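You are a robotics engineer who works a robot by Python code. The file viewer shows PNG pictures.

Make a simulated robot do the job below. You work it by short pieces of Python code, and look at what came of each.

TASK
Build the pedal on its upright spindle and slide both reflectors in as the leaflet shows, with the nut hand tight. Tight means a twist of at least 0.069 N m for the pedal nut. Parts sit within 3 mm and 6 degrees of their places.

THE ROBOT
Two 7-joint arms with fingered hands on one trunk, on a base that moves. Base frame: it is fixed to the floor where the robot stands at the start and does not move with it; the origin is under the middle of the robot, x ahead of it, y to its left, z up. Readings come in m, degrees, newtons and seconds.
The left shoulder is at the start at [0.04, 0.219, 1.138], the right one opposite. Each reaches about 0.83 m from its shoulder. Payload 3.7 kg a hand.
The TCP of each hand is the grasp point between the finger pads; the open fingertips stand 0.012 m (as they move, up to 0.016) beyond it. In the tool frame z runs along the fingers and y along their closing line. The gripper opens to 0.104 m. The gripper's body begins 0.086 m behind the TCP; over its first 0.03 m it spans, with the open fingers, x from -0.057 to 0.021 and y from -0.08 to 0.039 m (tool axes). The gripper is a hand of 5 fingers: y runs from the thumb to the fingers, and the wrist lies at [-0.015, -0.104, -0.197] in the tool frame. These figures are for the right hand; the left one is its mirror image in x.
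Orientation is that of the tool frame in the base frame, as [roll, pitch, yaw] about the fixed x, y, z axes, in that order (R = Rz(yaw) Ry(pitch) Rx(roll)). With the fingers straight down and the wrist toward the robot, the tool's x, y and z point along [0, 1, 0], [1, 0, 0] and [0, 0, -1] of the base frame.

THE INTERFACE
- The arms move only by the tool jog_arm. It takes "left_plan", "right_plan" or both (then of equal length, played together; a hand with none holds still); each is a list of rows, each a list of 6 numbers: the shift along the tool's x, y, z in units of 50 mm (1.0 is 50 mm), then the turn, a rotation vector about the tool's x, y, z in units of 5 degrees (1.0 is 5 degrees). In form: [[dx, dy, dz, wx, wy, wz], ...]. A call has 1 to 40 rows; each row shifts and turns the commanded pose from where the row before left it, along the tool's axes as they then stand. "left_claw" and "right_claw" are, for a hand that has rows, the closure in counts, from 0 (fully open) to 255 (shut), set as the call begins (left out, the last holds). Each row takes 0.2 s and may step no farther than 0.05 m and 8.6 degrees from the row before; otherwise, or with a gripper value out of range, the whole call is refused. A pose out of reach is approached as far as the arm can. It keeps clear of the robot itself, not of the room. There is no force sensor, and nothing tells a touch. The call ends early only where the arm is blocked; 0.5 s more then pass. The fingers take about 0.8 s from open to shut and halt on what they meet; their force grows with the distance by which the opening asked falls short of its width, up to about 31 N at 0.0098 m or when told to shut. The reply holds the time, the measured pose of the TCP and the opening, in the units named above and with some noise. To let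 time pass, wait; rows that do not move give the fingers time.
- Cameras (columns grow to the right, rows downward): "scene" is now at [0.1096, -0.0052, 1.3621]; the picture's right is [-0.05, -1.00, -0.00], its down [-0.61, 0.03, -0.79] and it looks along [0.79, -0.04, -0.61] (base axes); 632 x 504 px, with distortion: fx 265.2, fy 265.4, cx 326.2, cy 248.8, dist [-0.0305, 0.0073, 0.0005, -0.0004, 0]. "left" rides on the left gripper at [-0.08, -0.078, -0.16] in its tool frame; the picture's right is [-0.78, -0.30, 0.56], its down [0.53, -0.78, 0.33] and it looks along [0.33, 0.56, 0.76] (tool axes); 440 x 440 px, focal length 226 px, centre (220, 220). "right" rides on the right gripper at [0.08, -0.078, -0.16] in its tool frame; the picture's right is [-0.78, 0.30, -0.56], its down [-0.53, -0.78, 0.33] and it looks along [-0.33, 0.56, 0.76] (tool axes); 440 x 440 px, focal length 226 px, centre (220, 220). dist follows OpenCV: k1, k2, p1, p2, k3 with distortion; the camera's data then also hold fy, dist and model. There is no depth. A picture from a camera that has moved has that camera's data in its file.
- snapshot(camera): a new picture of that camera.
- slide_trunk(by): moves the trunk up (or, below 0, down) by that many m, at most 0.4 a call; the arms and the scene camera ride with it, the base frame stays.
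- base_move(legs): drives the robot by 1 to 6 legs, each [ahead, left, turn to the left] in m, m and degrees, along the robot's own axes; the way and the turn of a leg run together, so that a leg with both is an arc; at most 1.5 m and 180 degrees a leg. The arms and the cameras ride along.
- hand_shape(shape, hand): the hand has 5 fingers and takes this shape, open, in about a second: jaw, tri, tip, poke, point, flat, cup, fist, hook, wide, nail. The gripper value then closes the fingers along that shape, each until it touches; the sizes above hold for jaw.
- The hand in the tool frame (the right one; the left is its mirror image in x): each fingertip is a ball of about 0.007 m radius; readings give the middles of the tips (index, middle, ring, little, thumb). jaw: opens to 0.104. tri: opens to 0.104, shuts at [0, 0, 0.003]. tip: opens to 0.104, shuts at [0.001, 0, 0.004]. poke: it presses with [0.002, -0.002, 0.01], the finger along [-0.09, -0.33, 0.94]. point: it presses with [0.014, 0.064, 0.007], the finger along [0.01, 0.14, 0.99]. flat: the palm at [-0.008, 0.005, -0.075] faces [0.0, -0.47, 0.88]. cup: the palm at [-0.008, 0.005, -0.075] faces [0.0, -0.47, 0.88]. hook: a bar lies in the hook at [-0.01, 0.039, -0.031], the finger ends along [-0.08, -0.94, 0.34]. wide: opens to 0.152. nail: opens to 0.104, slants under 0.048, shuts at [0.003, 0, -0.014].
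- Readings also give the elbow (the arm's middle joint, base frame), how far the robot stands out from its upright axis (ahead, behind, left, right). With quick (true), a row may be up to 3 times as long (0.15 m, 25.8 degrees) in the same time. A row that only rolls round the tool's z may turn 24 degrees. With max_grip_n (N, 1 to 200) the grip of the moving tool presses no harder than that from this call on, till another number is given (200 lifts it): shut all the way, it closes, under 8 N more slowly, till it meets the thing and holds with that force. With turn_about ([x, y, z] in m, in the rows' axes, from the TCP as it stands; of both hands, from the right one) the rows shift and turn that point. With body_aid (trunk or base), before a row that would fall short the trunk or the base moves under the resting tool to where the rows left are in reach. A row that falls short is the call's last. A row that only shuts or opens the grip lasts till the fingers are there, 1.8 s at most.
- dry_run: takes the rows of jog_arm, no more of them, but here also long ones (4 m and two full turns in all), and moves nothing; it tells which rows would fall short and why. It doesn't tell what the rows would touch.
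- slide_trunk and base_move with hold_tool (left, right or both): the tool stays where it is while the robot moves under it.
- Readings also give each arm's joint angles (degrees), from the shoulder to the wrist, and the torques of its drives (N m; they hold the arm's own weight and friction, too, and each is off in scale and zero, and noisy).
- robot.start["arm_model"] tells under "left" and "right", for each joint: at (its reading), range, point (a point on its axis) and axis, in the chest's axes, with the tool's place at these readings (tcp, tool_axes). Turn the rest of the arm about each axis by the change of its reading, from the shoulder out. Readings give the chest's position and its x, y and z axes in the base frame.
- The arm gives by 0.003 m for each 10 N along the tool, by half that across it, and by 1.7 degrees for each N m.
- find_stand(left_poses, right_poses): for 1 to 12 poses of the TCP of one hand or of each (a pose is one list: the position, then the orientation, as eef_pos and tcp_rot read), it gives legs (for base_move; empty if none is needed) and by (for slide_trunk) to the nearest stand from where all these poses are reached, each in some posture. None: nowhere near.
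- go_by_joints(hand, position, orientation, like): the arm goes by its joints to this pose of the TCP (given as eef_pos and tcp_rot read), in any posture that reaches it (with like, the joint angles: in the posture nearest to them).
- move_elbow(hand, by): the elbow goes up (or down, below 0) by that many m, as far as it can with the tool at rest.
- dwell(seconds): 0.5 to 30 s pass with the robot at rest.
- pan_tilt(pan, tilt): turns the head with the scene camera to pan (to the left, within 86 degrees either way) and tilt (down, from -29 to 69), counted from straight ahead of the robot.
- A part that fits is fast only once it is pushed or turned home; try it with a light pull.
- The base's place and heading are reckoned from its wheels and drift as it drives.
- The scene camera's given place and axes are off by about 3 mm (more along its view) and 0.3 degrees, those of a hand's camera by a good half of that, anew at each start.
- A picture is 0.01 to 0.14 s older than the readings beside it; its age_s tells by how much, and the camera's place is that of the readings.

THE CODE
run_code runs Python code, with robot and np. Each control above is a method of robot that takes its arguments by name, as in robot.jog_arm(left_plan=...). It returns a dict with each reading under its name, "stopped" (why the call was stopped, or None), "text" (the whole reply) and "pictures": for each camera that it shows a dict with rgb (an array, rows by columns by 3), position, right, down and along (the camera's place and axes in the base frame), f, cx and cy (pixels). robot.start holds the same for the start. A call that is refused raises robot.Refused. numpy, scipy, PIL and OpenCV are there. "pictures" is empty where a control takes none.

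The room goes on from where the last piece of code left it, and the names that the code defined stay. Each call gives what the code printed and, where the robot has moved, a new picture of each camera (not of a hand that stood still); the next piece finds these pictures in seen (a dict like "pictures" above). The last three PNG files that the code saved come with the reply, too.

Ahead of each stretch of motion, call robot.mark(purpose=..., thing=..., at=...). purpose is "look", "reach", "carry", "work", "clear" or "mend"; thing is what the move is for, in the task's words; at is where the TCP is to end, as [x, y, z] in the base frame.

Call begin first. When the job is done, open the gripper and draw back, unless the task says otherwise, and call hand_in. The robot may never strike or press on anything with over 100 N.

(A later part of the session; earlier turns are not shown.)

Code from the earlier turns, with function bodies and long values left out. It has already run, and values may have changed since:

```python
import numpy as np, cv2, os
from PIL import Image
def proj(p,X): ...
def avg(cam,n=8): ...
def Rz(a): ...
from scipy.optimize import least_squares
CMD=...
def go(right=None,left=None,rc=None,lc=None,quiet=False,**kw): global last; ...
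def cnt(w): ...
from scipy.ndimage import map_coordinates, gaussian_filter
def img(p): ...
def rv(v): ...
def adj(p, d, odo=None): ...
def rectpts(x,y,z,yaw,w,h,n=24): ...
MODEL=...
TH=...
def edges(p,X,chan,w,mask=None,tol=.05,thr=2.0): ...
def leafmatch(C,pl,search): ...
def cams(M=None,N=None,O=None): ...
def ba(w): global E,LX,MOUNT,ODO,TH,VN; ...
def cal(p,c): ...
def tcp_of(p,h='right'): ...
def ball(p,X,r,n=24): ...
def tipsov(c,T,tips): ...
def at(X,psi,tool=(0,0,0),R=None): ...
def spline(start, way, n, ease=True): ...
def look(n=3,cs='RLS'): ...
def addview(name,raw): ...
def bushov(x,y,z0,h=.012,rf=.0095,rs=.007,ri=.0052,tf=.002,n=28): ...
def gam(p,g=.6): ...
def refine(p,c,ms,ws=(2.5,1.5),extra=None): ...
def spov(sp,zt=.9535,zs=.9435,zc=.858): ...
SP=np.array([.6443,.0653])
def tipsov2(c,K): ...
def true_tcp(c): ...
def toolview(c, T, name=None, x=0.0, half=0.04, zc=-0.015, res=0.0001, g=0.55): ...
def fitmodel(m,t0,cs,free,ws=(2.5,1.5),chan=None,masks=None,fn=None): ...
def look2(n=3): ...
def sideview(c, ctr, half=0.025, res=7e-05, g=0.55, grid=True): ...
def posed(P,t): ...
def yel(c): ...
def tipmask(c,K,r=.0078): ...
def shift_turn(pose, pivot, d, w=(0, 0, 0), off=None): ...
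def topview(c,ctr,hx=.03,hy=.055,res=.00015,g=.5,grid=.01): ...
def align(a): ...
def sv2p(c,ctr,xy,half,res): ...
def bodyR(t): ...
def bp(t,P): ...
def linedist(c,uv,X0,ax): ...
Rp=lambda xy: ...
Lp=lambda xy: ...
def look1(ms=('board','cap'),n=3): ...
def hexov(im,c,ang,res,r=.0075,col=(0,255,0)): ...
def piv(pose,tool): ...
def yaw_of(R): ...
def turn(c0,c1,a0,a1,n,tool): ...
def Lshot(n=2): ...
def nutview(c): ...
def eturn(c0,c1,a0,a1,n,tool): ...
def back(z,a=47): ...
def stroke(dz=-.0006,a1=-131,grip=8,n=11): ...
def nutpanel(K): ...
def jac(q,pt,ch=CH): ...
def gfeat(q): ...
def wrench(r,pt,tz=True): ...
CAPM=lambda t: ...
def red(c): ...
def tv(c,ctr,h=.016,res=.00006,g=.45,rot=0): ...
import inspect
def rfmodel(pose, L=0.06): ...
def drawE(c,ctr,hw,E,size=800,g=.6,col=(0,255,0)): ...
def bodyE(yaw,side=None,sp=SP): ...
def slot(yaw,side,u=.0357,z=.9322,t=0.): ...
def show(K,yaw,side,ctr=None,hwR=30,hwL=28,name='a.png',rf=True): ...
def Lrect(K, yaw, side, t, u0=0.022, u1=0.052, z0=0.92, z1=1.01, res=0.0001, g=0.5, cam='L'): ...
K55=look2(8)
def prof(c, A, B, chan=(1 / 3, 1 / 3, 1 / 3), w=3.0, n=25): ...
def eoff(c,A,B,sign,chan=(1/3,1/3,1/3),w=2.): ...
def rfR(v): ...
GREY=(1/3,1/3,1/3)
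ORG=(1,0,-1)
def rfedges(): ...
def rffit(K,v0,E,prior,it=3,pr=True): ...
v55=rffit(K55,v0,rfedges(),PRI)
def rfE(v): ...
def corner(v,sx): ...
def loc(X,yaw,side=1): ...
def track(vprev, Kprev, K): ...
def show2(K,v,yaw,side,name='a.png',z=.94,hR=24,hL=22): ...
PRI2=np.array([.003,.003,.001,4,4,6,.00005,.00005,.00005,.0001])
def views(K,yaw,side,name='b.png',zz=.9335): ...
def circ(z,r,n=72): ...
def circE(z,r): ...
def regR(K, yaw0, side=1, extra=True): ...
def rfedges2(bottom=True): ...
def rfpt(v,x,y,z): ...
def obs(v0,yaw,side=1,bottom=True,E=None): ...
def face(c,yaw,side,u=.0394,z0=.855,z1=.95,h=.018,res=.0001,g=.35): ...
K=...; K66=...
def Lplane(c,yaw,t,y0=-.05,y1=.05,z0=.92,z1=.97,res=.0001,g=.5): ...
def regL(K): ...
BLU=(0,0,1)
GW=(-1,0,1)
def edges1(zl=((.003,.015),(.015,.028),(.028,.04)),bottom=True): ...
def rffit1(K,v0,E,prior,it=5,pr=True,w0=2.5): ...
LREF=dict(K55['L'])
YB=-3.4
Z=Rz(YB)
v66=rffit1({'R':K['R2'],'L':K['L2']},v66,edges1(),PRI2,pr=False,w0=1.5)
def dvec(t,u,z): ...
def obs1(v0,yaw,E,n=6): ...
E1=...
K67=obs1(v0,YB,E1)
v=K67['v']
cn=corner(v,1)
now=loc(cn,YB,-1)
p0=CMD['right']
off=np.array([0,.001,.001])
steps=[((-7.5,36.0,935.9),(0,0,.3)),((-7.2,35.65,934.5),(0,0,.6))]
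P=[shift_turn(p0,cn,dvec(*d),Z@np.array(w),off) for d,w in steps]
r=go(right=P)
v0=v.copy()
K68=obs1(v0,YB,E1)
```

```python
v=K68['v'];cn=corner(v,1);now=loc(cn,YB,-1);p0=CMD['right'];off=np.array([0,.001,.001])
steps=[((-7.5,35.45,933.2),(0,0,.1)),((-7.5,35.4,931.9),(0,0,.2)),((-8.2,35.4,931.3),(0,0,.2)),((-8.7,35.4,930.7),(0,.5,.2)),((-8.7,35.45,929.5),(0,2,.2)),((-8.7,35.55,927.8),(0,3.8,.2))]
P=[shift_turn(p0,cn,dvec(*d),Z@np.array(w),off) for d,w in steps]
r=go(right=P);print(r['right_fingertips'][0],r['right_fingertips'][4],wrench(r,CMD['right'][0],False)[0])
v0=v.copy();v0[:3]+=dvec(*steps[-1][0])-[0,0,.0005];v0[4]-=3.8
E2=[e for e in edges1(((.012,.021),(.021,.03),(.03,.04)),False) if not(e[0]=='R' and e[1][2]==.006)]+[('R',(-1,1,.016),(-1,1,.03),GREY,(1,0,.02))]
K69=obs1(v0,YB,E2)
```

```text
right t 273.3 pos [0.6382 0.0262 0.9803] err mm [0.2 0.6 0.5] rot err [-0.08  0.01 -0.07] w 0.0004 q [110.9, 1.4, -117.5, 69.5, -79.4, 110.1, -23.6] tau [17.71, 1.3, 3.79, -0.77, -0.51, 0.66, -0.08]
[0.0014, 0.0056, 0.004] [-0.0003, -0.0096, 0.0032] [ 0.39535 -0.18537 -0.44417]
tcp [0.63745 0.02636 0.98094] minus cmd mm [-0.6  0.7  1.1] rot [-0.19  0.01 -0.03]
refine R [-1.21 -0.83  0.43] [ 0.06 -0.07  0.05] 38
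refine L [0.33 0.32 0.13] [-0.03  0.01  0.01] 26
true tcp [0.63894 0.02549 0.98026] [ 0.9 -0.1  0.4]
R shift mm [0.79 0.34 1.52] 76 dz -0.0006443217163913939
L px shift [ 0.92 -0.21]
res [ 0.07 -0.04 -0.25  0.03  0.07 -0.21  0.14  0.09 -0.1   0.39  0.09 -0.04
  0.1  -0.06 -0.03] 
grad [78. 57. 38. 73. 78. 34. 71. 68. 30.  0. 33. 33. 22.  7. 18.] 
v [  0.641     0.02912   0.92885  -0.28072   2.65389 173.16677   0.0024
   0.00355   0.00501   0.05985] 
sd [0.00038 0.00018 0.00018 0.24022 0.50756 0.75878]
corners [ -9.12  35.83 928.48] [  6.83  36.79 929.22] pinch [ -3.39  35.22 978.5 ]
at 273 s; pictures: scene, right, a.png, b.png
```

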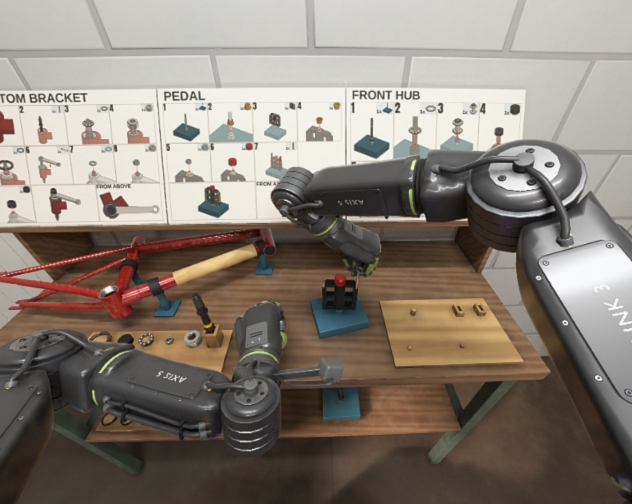

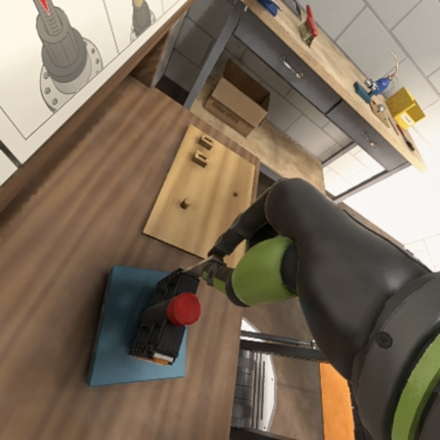

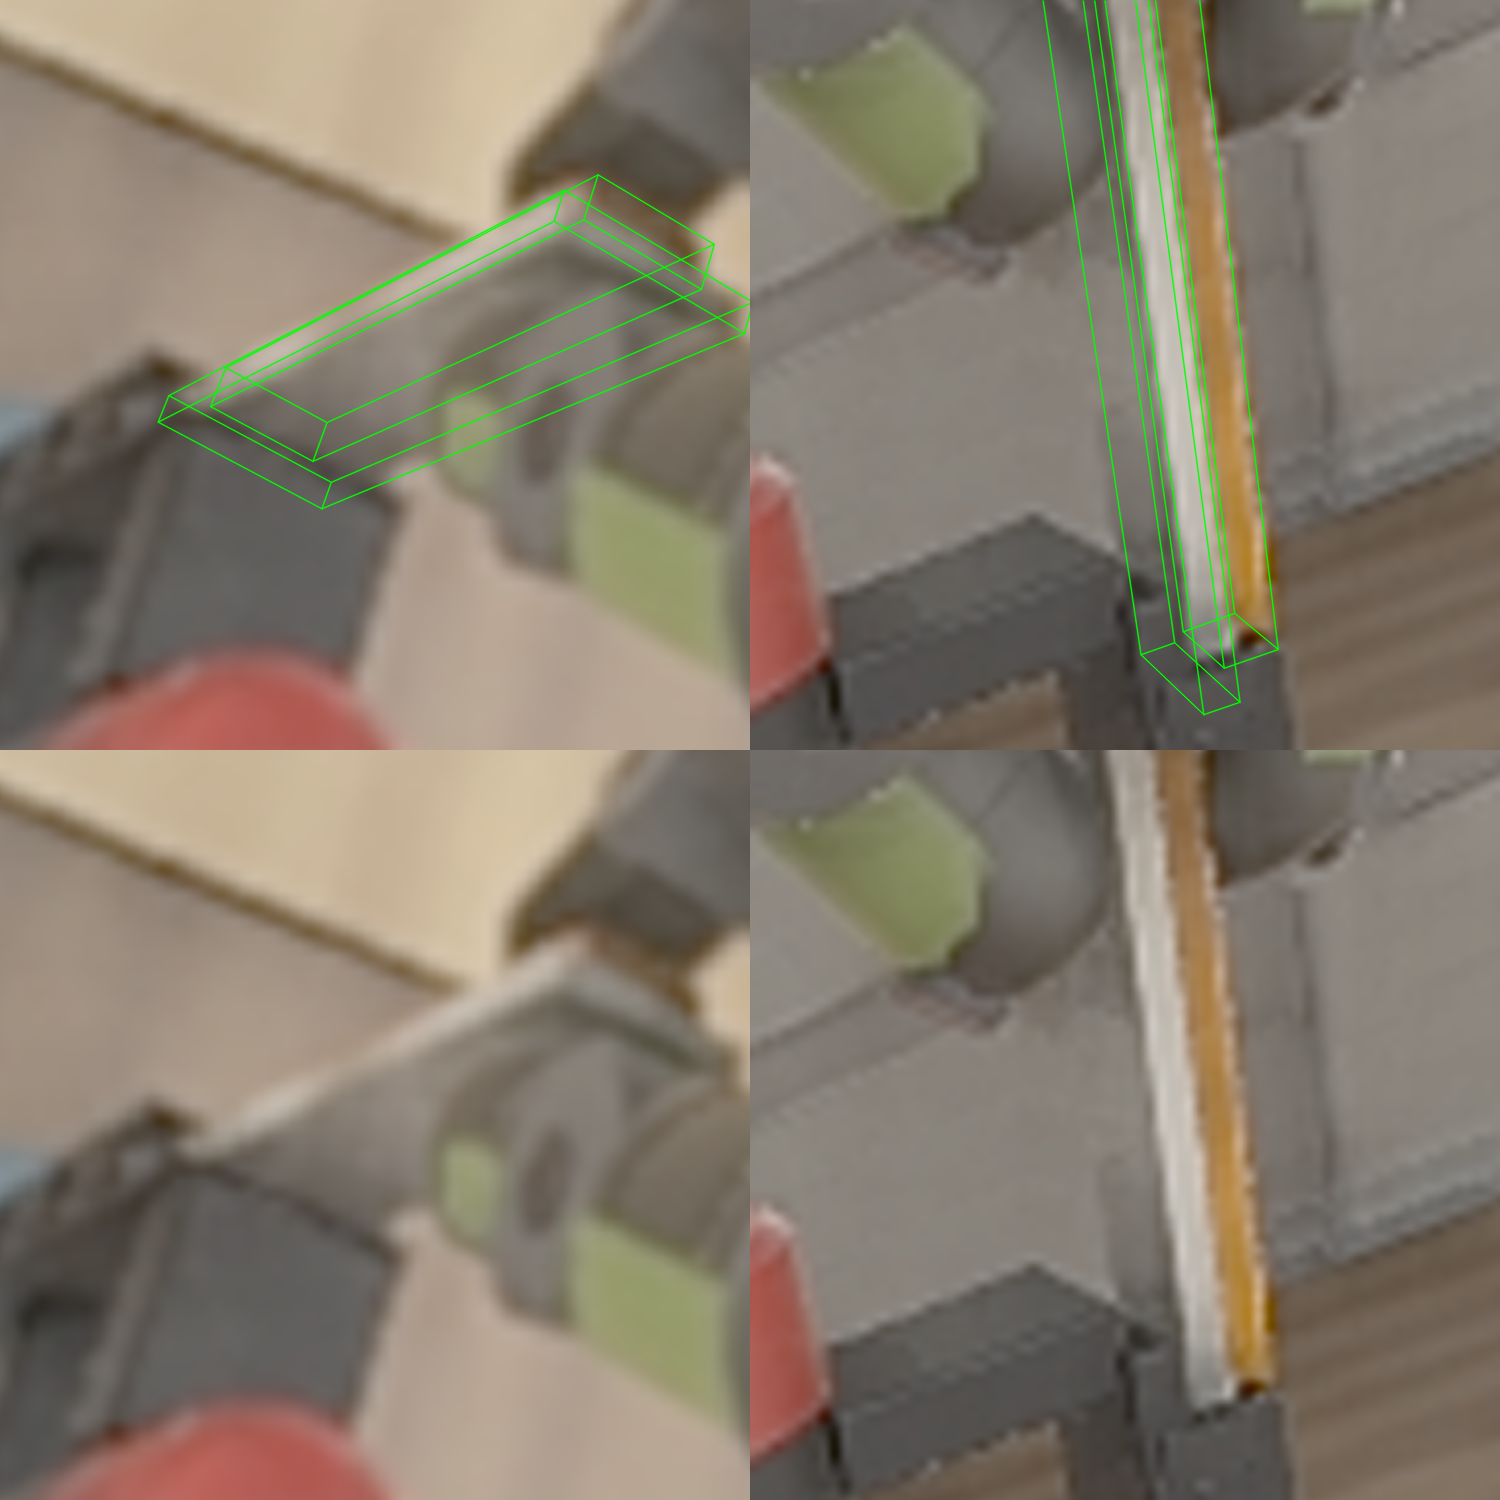

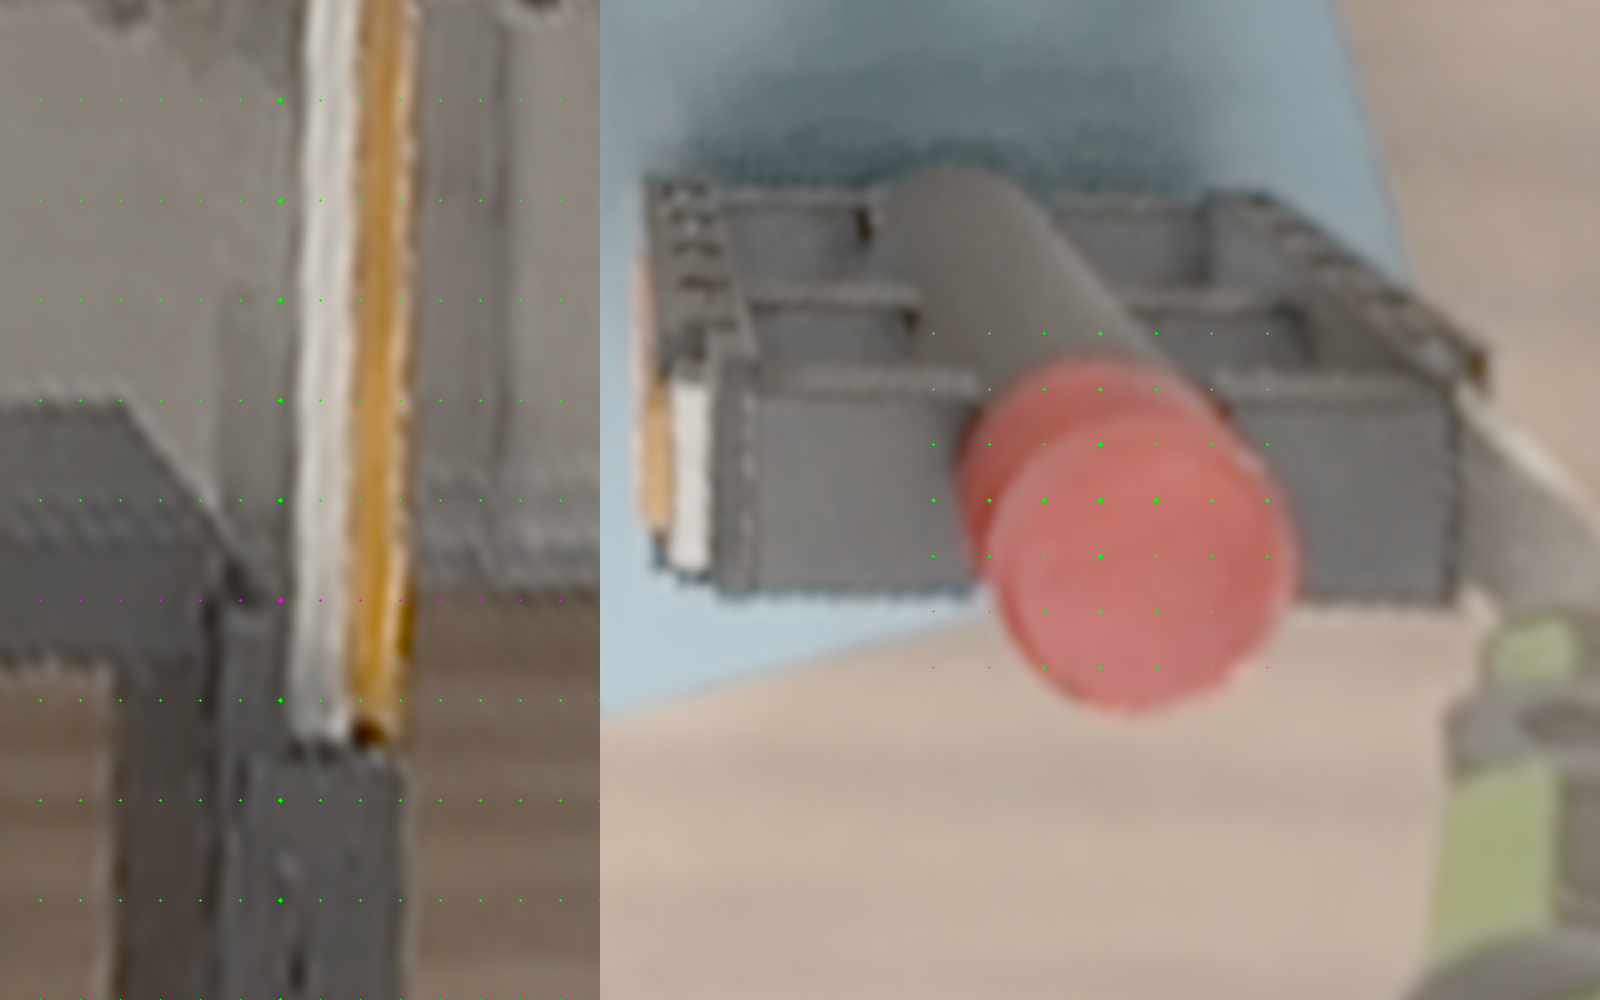

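```python
v=K69['v'];cb=v[:3].copy();p0=CMD['right'];off=np.array([0,.0007,.0006])
P=[]
for dz,wy,a in [(-2,1.3,0),(-5,2.3,0),(-8.5,2.6,0),(-11.5,2.6,1),(-13.5,2.6,3.5),(-15,2.6,7),(-16,2.6,10.5),(-17,2.6,13.5),(-17.5,2.6,15.5),(-17.7,2.6,16.4)]:
    q=shift_turn(p0,cb,[0,0,dz/1000],Z@np.array([0,wy,0]),off)
    P.append(shift_turn(q,[SP[0],SP[1],.95],[0,0,0],(0,0,a),off))
r=go(right=P);print(r['right_fingertips'][0],r['right_fingertips'][4],wrench(r,CMD['right'][0],False)[0])
K70=look2(6);K=K70;K['R2']=regR(K,12.3);K['L2']=regL(K)
Image.fromarray(np.hstack([tv(K['R2'],slot(12.3,1,0,.9437),h=.045,res=.0001,g=.38,rot=12.3)[:900],drawE(K['L2'],[SP[0],SP[1],.925],62,[],900,.45)])).save('a.png')
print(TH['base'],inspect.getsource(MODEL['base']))
```

```text
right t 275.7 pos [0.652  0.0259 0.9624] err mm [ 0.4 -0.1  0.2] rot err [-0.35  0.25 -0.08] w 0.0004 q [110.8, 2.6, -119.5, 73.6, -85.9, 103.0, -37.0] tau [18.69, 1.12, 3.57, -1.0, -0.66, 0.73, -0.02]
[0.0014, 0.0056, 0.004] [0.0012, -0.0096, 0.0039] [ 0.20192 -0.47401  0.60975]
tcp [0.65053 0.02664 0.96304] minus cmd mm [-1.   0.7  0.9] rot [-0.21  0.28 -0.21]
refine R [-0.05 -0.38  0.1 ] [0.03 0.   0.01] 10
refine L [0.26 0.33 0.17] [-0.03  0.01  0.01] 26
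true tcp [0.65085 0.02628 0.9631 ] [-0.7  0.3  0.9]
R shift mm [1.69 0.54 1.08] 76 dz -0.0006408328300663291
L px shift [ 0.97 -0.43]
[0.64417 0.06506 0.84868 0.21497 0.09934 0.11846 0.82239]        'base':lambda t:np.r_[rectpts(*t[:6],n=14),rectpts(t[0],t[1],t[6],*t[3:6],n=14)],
at 276 s; pictures: scene, right, a.png
```

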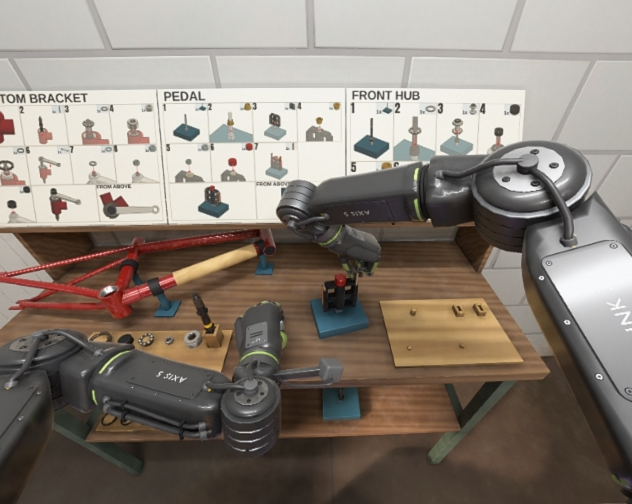

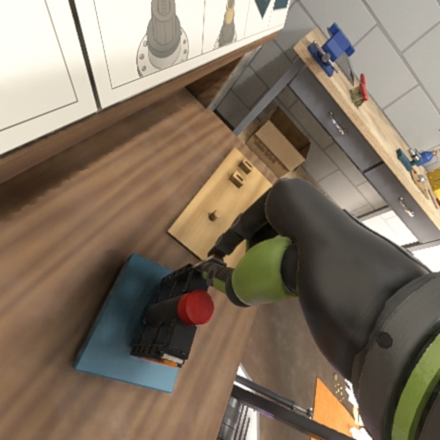

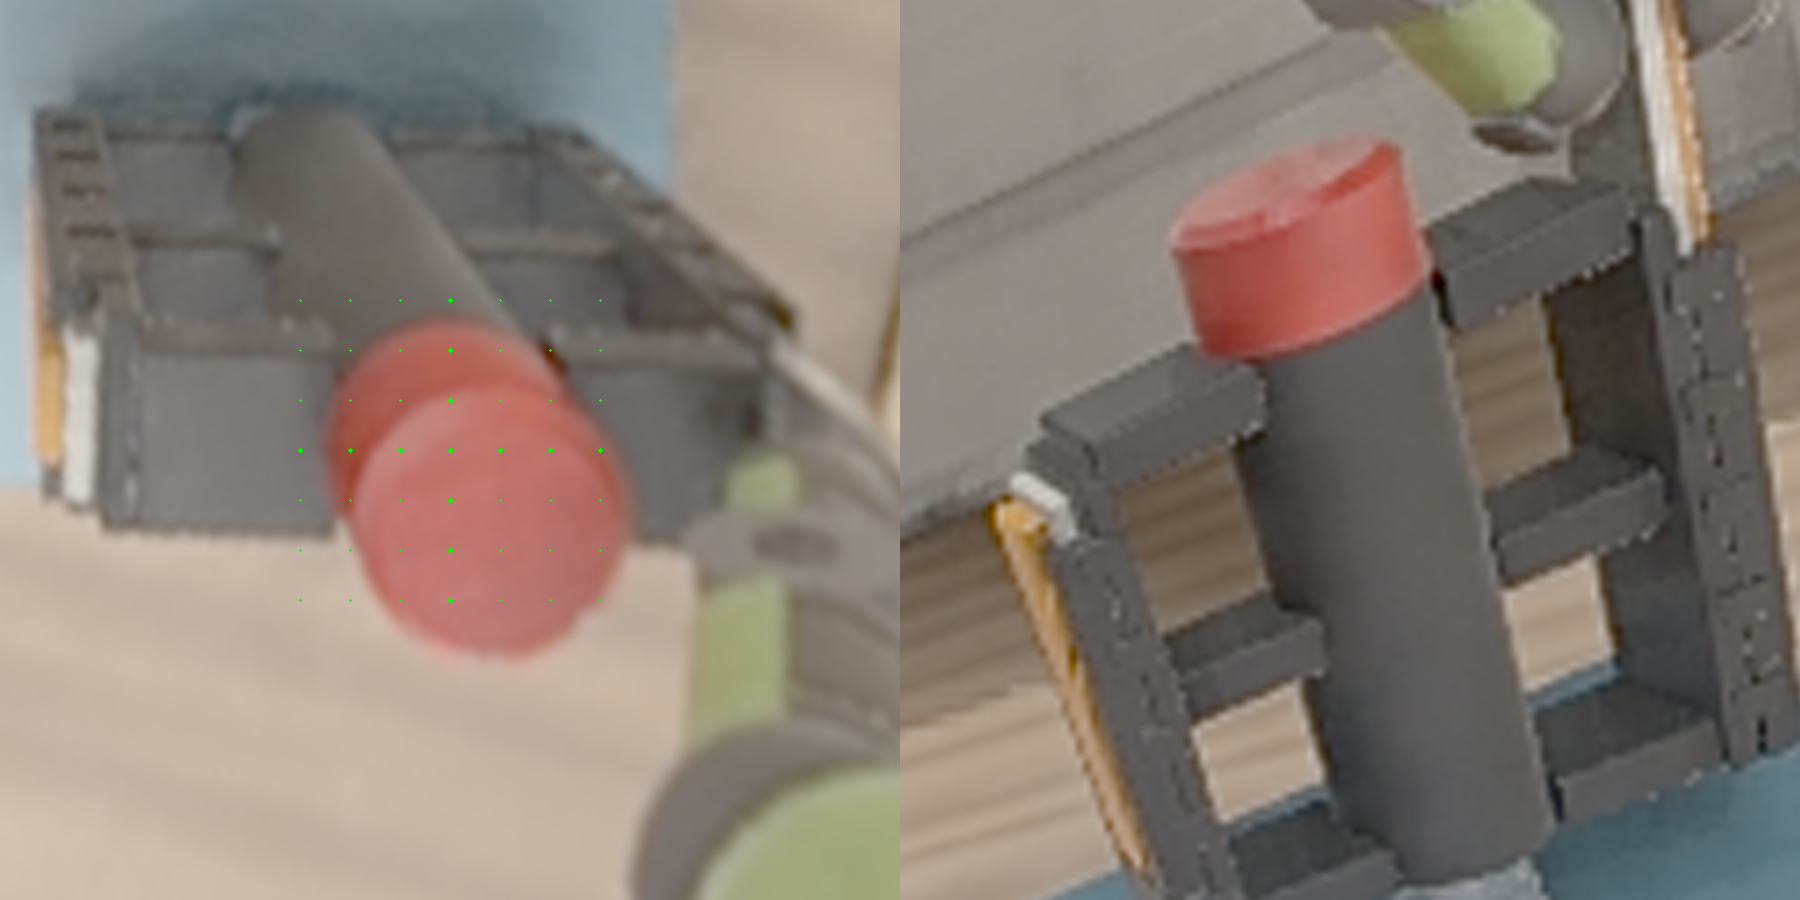

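```python
p0=CMD['right']
r=go(right=[shift_turn(p0,[SP[0],SP[1],.95],[0,0,-.0005*k],(0,0,a),off) for k,a in ((1,1.),(2,1.6))],quiet=True)
robot.mark(purpose='clear',thing='right reflector',at=[float(x) for x in CMD['right'][0].round(3)])
r=go(right=[CMD['right']]*3,rc=cnt(.0115))
K71=look2(6);K=K71;K['R2']=regR(K,12.3);K['L2']=regL(K)
Image.fromarray(np.hstack([tv(K['R2'],slot(12.3,1,0,.9437),h=.045,res=.0001,g=.38,rot=12.3)[:900],drawE(K['L2'],[SP[0],SP[1],.925],62,[],900,.45)])).save('a.png')
Image.fromarray(Lplane(K['L2'],12.3,-.008,res=.000055,z0=.92,z1=.97)).save('b.png')
```

```text
right t 278.0 pos [0.6525 0.0267 0.9621] err mm [-0.1  0.5  0.9] rot err [-0.05  0.2  -0.48] w 0.012 q [111.0, 3.0, -119.5, 74.3, -86.4, 102.3, -37.9] tau [18.04, 1.7, 3.93, -0.26, -0.52, 0.59, -0.05]
tcp [0.65308 0.02533 0.96205] minus cmd mm [ 0.4 -0.8  0.9] rot [ 0.06  0.27 -0.36]
refine R [-1.24 -1.08  0.33] [ 0.07 -0.07  0.05] 35
refine L [0.28 0.32 0.2 ] [-0.03  0.01  0.01] 25
true tcp [0.65496 0.02485 0.96144] [ 2.3 -1.3  0.2]
R shift mm [0.29 1.49 1.05] 69 dz 4.9569565756302225e-05
L px shift [ 0.99 -0.24]
at 278 s; pictures: scene, right, a.png, b.png
```

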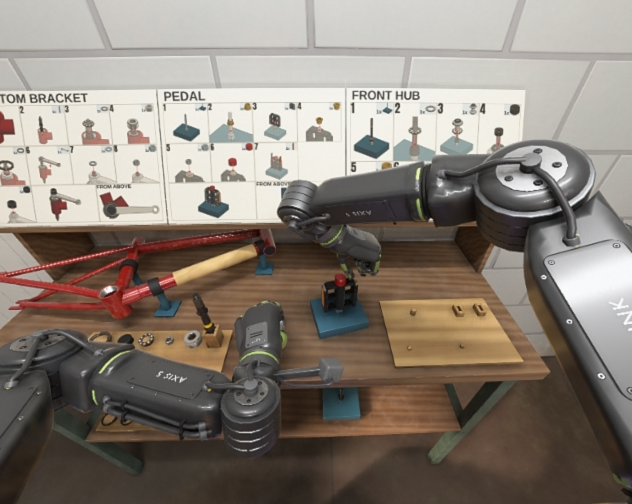

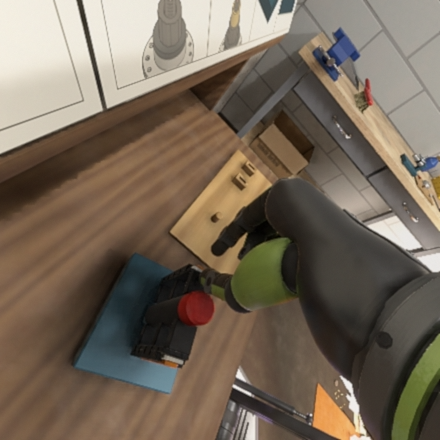

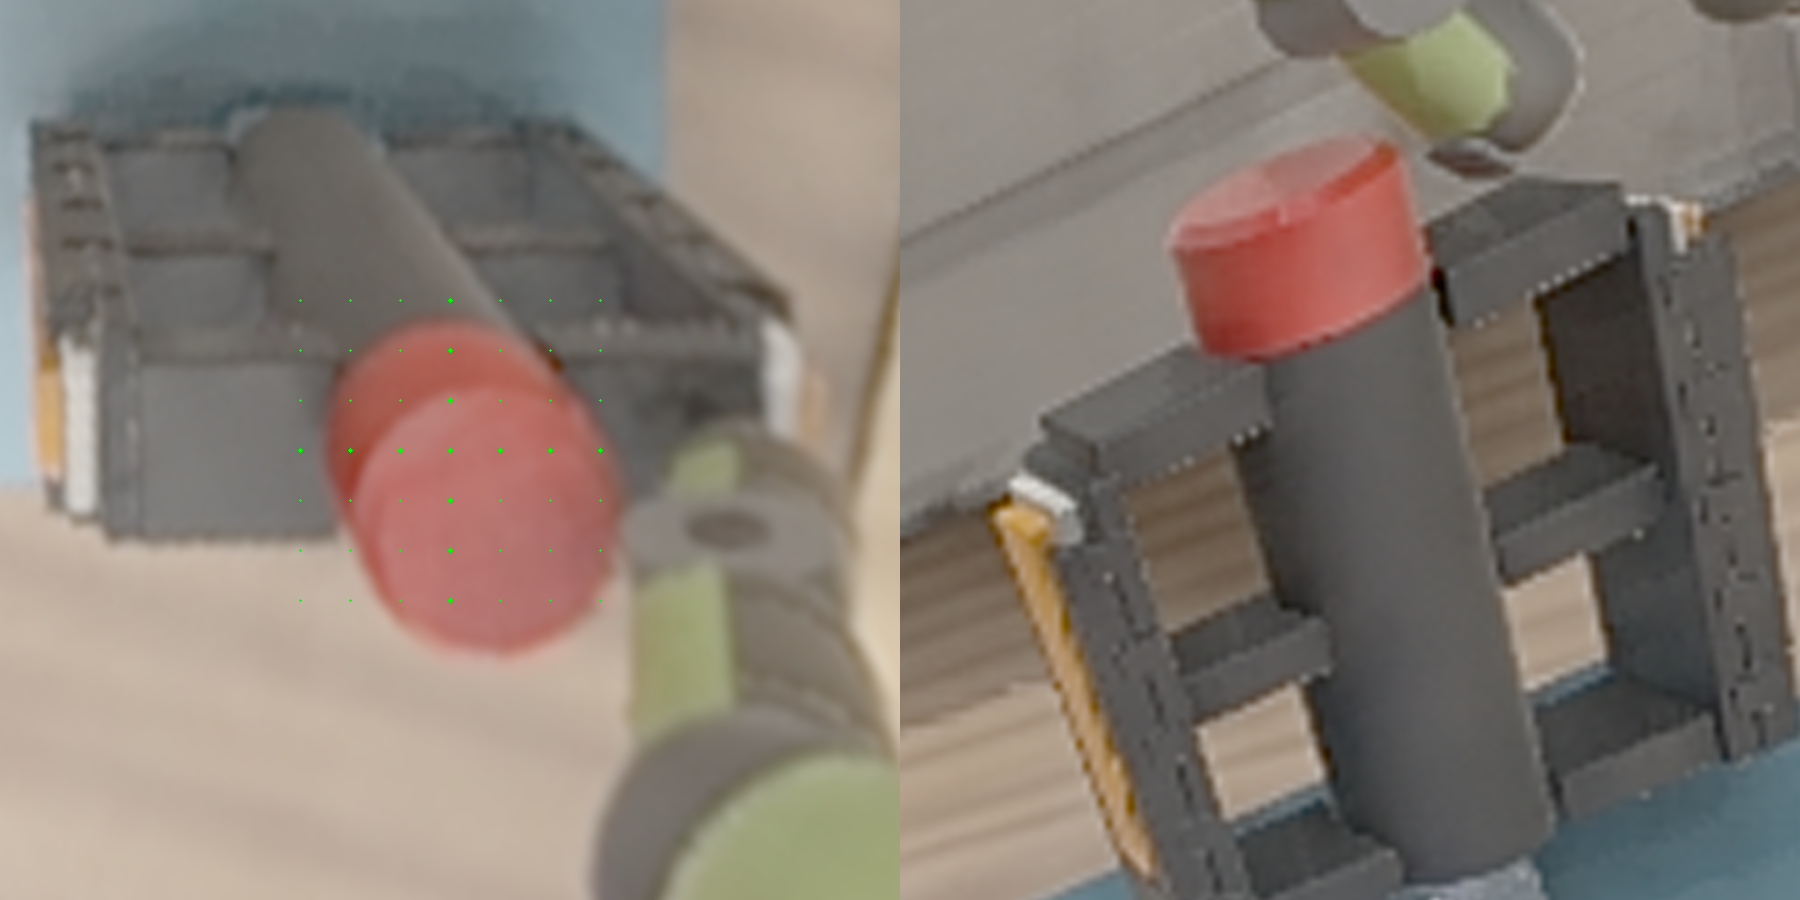

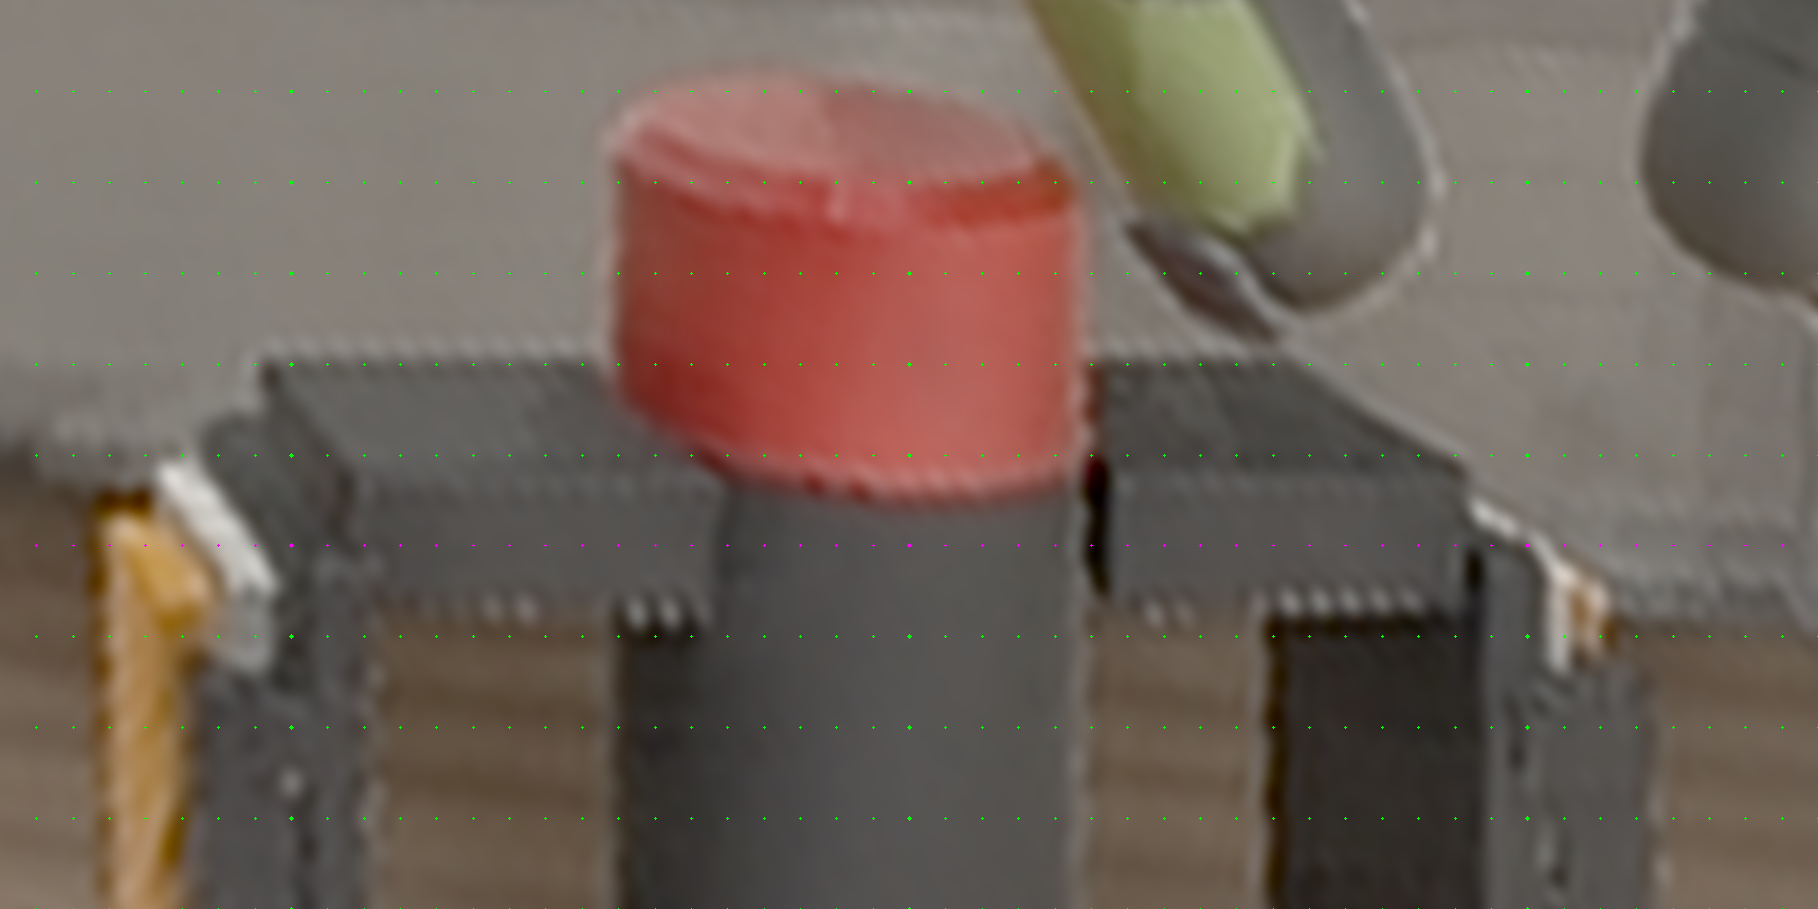

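```python
Lc=cal(avg('left',14),'L');KK={'L':Lc};Lc=regL(KK)
ctr=slot(12.6,1,.038,.878)
a=drawE(Lc,ctr,20,[],900,.4)
b=face(Lc,12.6,1,z0=.855,z1=.945,g=.4)[:900]
Image.fromarray(np.hstack([a,b])).save('a.png')
Image.fromarray(cv2.resize(gam(Lc,.7)['rgb'],None,fx=2,fy=2,interpolation=cv2.INTER_CUBIC)).save('b.png')
ks=sorted([n for n in globals() if n[0]=='K' and n[1:].isdigit()],key=lambda s:int(s[1:]))
for n in ks:
    k=globals()[n]
    if isinstance(k,dict) and 'R' in k and int(n[1:])<32: print(n,k['R']['position'].round(3),k['L']['position'].round(3) if 'L' in k else '')
```

```text
L px shift [ 0.99 -0.24]
K3 [ 0.584 -0.189  1.014] 
K4 [ 0.581 -0.19   1.002] 
K5 [ 0.58  -0.189  1.033] 
K6 [0.646 0.176 1.143] [0.417 0.107 1.02 ]
K7 [0.656 0.146 1.141] [0.417 0.107 1.02 ]
K8 [ 0.582 -0.2    0.989] 
K9 [ 0.58  -0.2    0.984] 
K10 [0.692 0.166 1.119] [0.417 0.107 1.021]
K11 [0.684 0.149 1.115] [0.417 0.107 1.021]
K12 [0.683 0.151 1.112] [0.416 0.106 1.021]
K13 [0.683 0.151 1.112] [0.416 0.107 1.021]
K14 [0.683 0.152 1.112] [0.416 0.106 1.021]
K15 [0.682 0.154 1.112] [0.416 0.108 1.021]
K16 [ 0.562 -0.039  1.084] 
K17 [ 0.56  -0.038  1.052] 
K18 [0.554 0.132 1.194] [0.417 0.107 1.02 ]
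K19 [0.563 0.137 1.103] [0.417 0.107 1.021]
K20 [0.554 0.127 1.098] [0.416 0.107 1.021]
K21 [0.553 0.125 1.092] [0.416 0.107 1.021]
K23 [ 0.57  -0.054  0.993] 
K24 [ 0.571 -0.053  0.992] 
K25 [0.691 0.163 1.132] [0.416 0.107 1.021]
K26 [0.69  0.168 1.11 ] [0.416 0.107 1.021]
K27 [0.692 0.169 1.103] [0.416 0.107 1.021]
K28 [0.689 0.169 1.096] [0.416 0.107 1.021]
K29 [ 0.503 -0.034  0.991] 
K30 [ 0.504 -0.037  0.984] 
K31 [0.534 0.072 1.117] [0.416 0.107 1.02 ]
at 278 s; pictures: a.png, b.png
```

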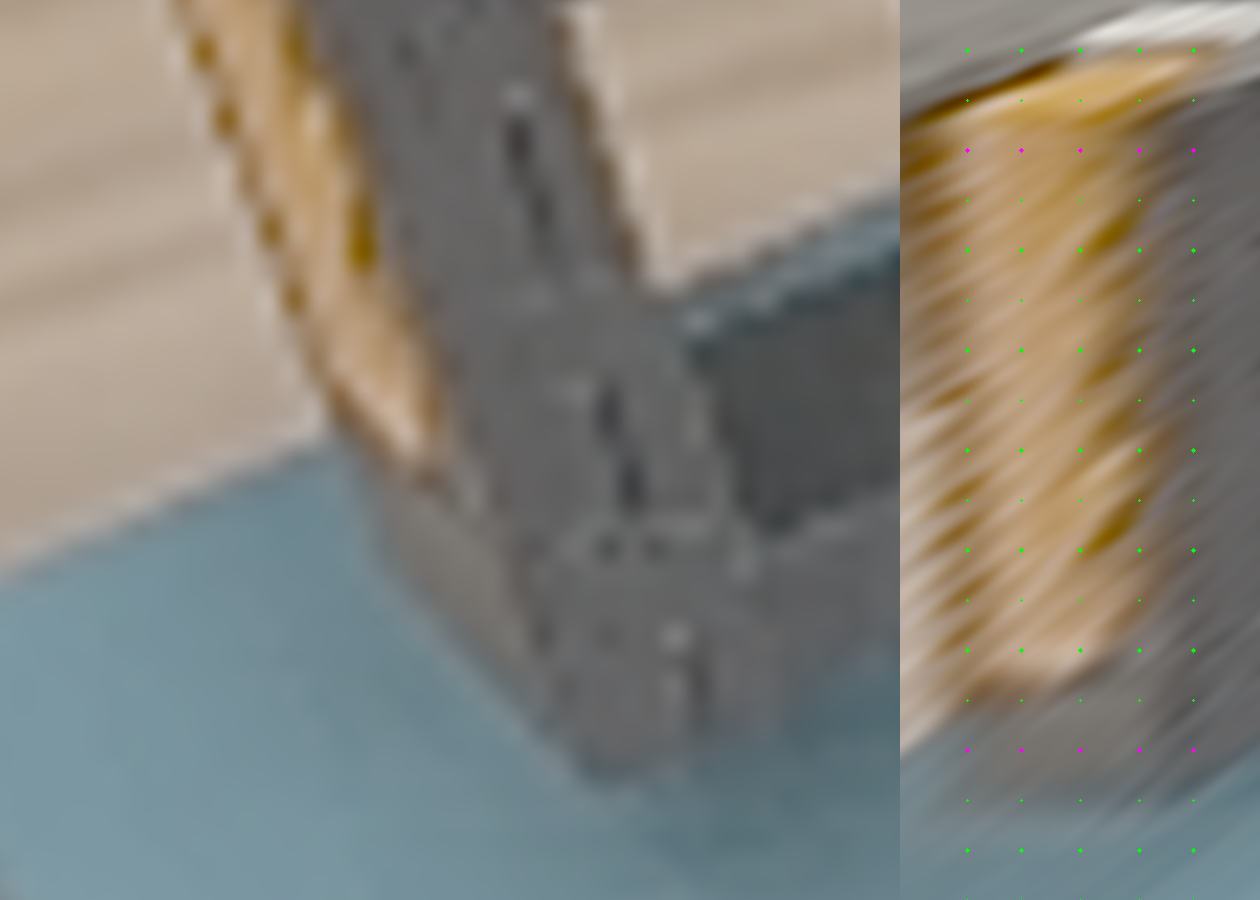

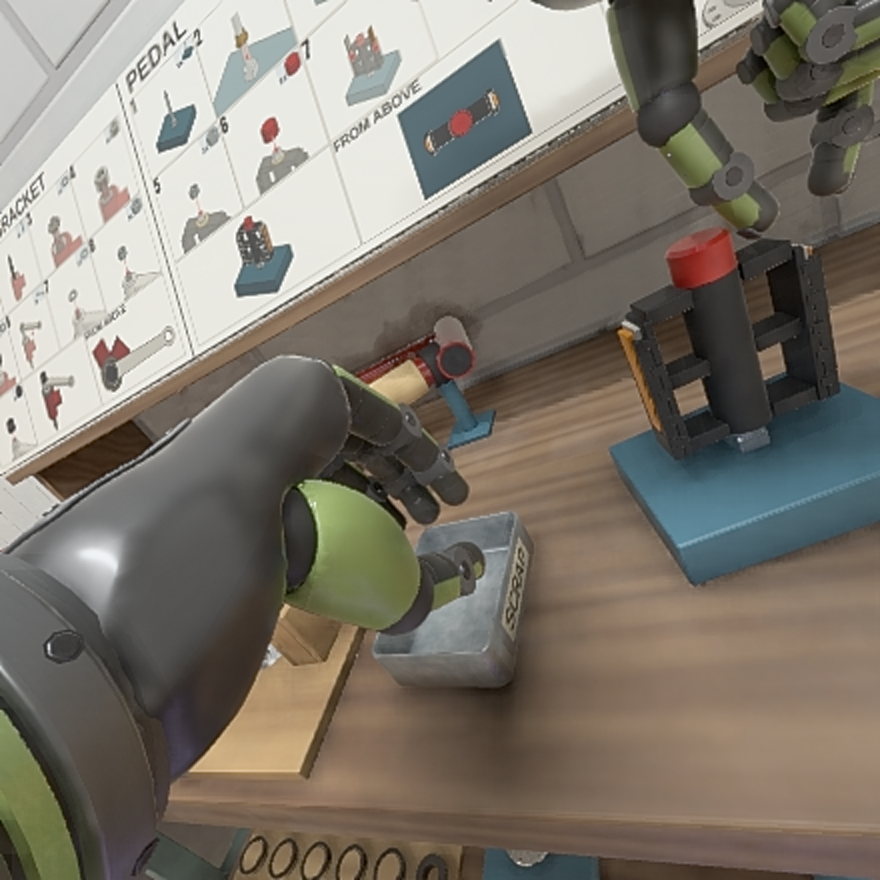

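```python
a=Lplane(Lc,12.6,-.0113,y0=.02,y1=.055,z0=.855,z1=.945,res=.00007,g=.35)
b=Lplane(Lc,12.6,-.0113,y0=-.055,y1=-.02,z0=.855,z1=.945,res=.00007,g=.35)
L55=Lplane(LREF,-3.6,-.0113,y0=-.055,y1=-.02,z0=.855,z1=.945,res=.00007,g=.35)
def cs(im): return np.clip((im.astype(float)-70)*2.6+30,0,255).astype(np.uint8)
Image.fromarray(np.hstack([cs(a),cs(b),cs(L55)])).save('a.png')
```

```text
at 278 s; pictures: a.png
```

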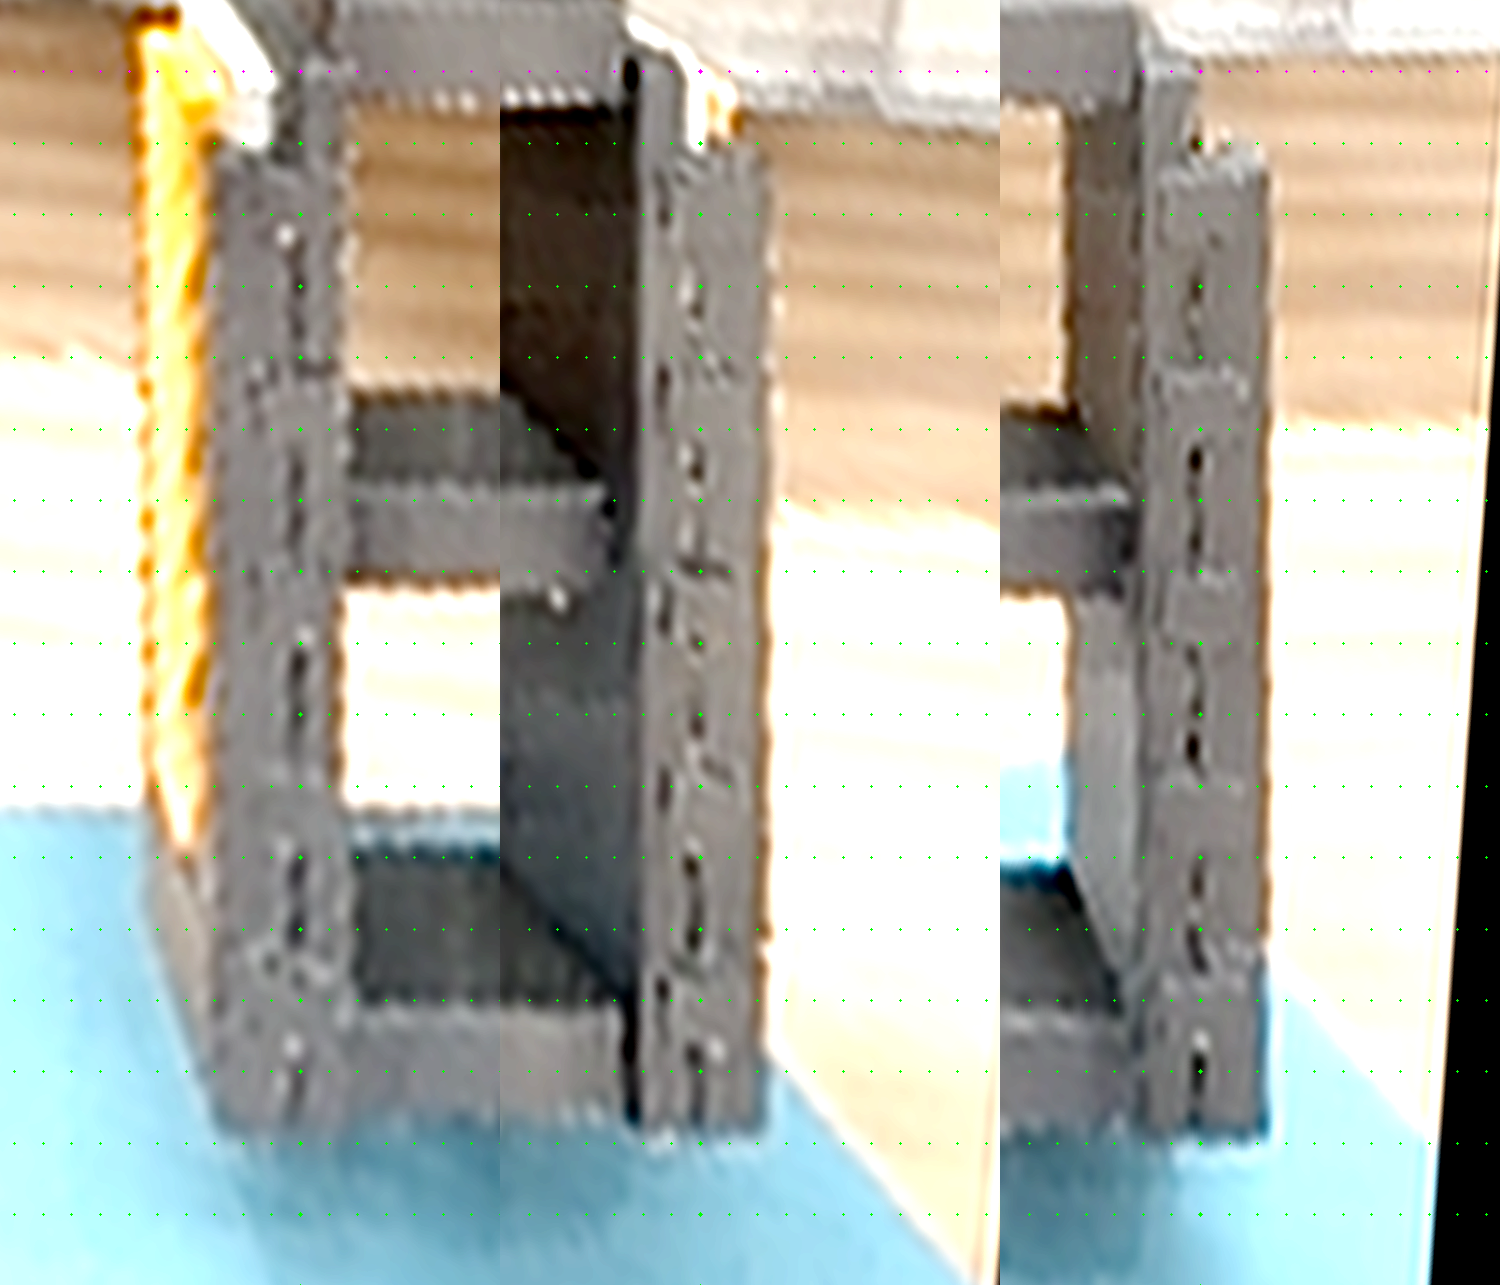

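```python
robot.mark(purpose='work',thing='right reflector',at=[0.655,0.015,0.948])
p0=CMD['right'];Z=Rz(12.6)
P=[(p0[0]+Z@np.array([.3,-u,z])/1000,p0[1]) for u,z in [(4,.3),(9,-.5),(11,-3.5),(11.2,-7.5),(11.2,-11),(11.2,-13.5),(11.2,-15)]]
r=go(right=P,rc=255);F=wrench(r,CMD['right'][0],False)[0];print(F,r['right_fingertips'][0],r['right_fingertips'][4])
K72=look2(3);K=K72;K['R2']=regR(K,12.3);K['L2']=regL(K)
Image.fromarray(np.hstack([tv(K['R2'],slot(12.3,1,0,.9437),h=.045,res=.0001,g=.38,rot=12.3)[:900],drawE(K['L2'],slot(12.6,-1,z=.94),32,[],900,.45)])).save('a.png')
```

```text
right t 279.9 pos [0.6549 0.0161 0.9476] err mm [-0.5  0.8  1.4] rot err [-0.05  0.2  -0.48] w 0.0 q [109.7, 4.2, -120.4, 75.3, -87.7, 100.8, -37.4] tau [17.5, 1.89, 3.54, -0.33, -0.6, 0.52, -0.07]
[ 0.63729 -0.7975  -1.84659] [0.0023, 0.0034, 0.0036] [-0.0012, -0.0056, 0.0025]
tcp [0.65441 0.01563 0.94794] minus cmd mm [-1.   0.3  1.8] rot [-0.03  0.21 -0.49]
refine R [-0.11 -0.65  0.89] [0.06 0.01 0.01] 23
refine L [0.28 0.34 0.23] [-0.03  0.01  0.01] 26
true tcp [0.65485 0.01451 0.94754] [-0.5 -0.8  1.4]
R shift mm [1.97 0.16 1.79] 76 dz -0.00034225257484432614
L px shift [-0.43  0.55]
at 280 s; pictures: scene, right, a.png
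```

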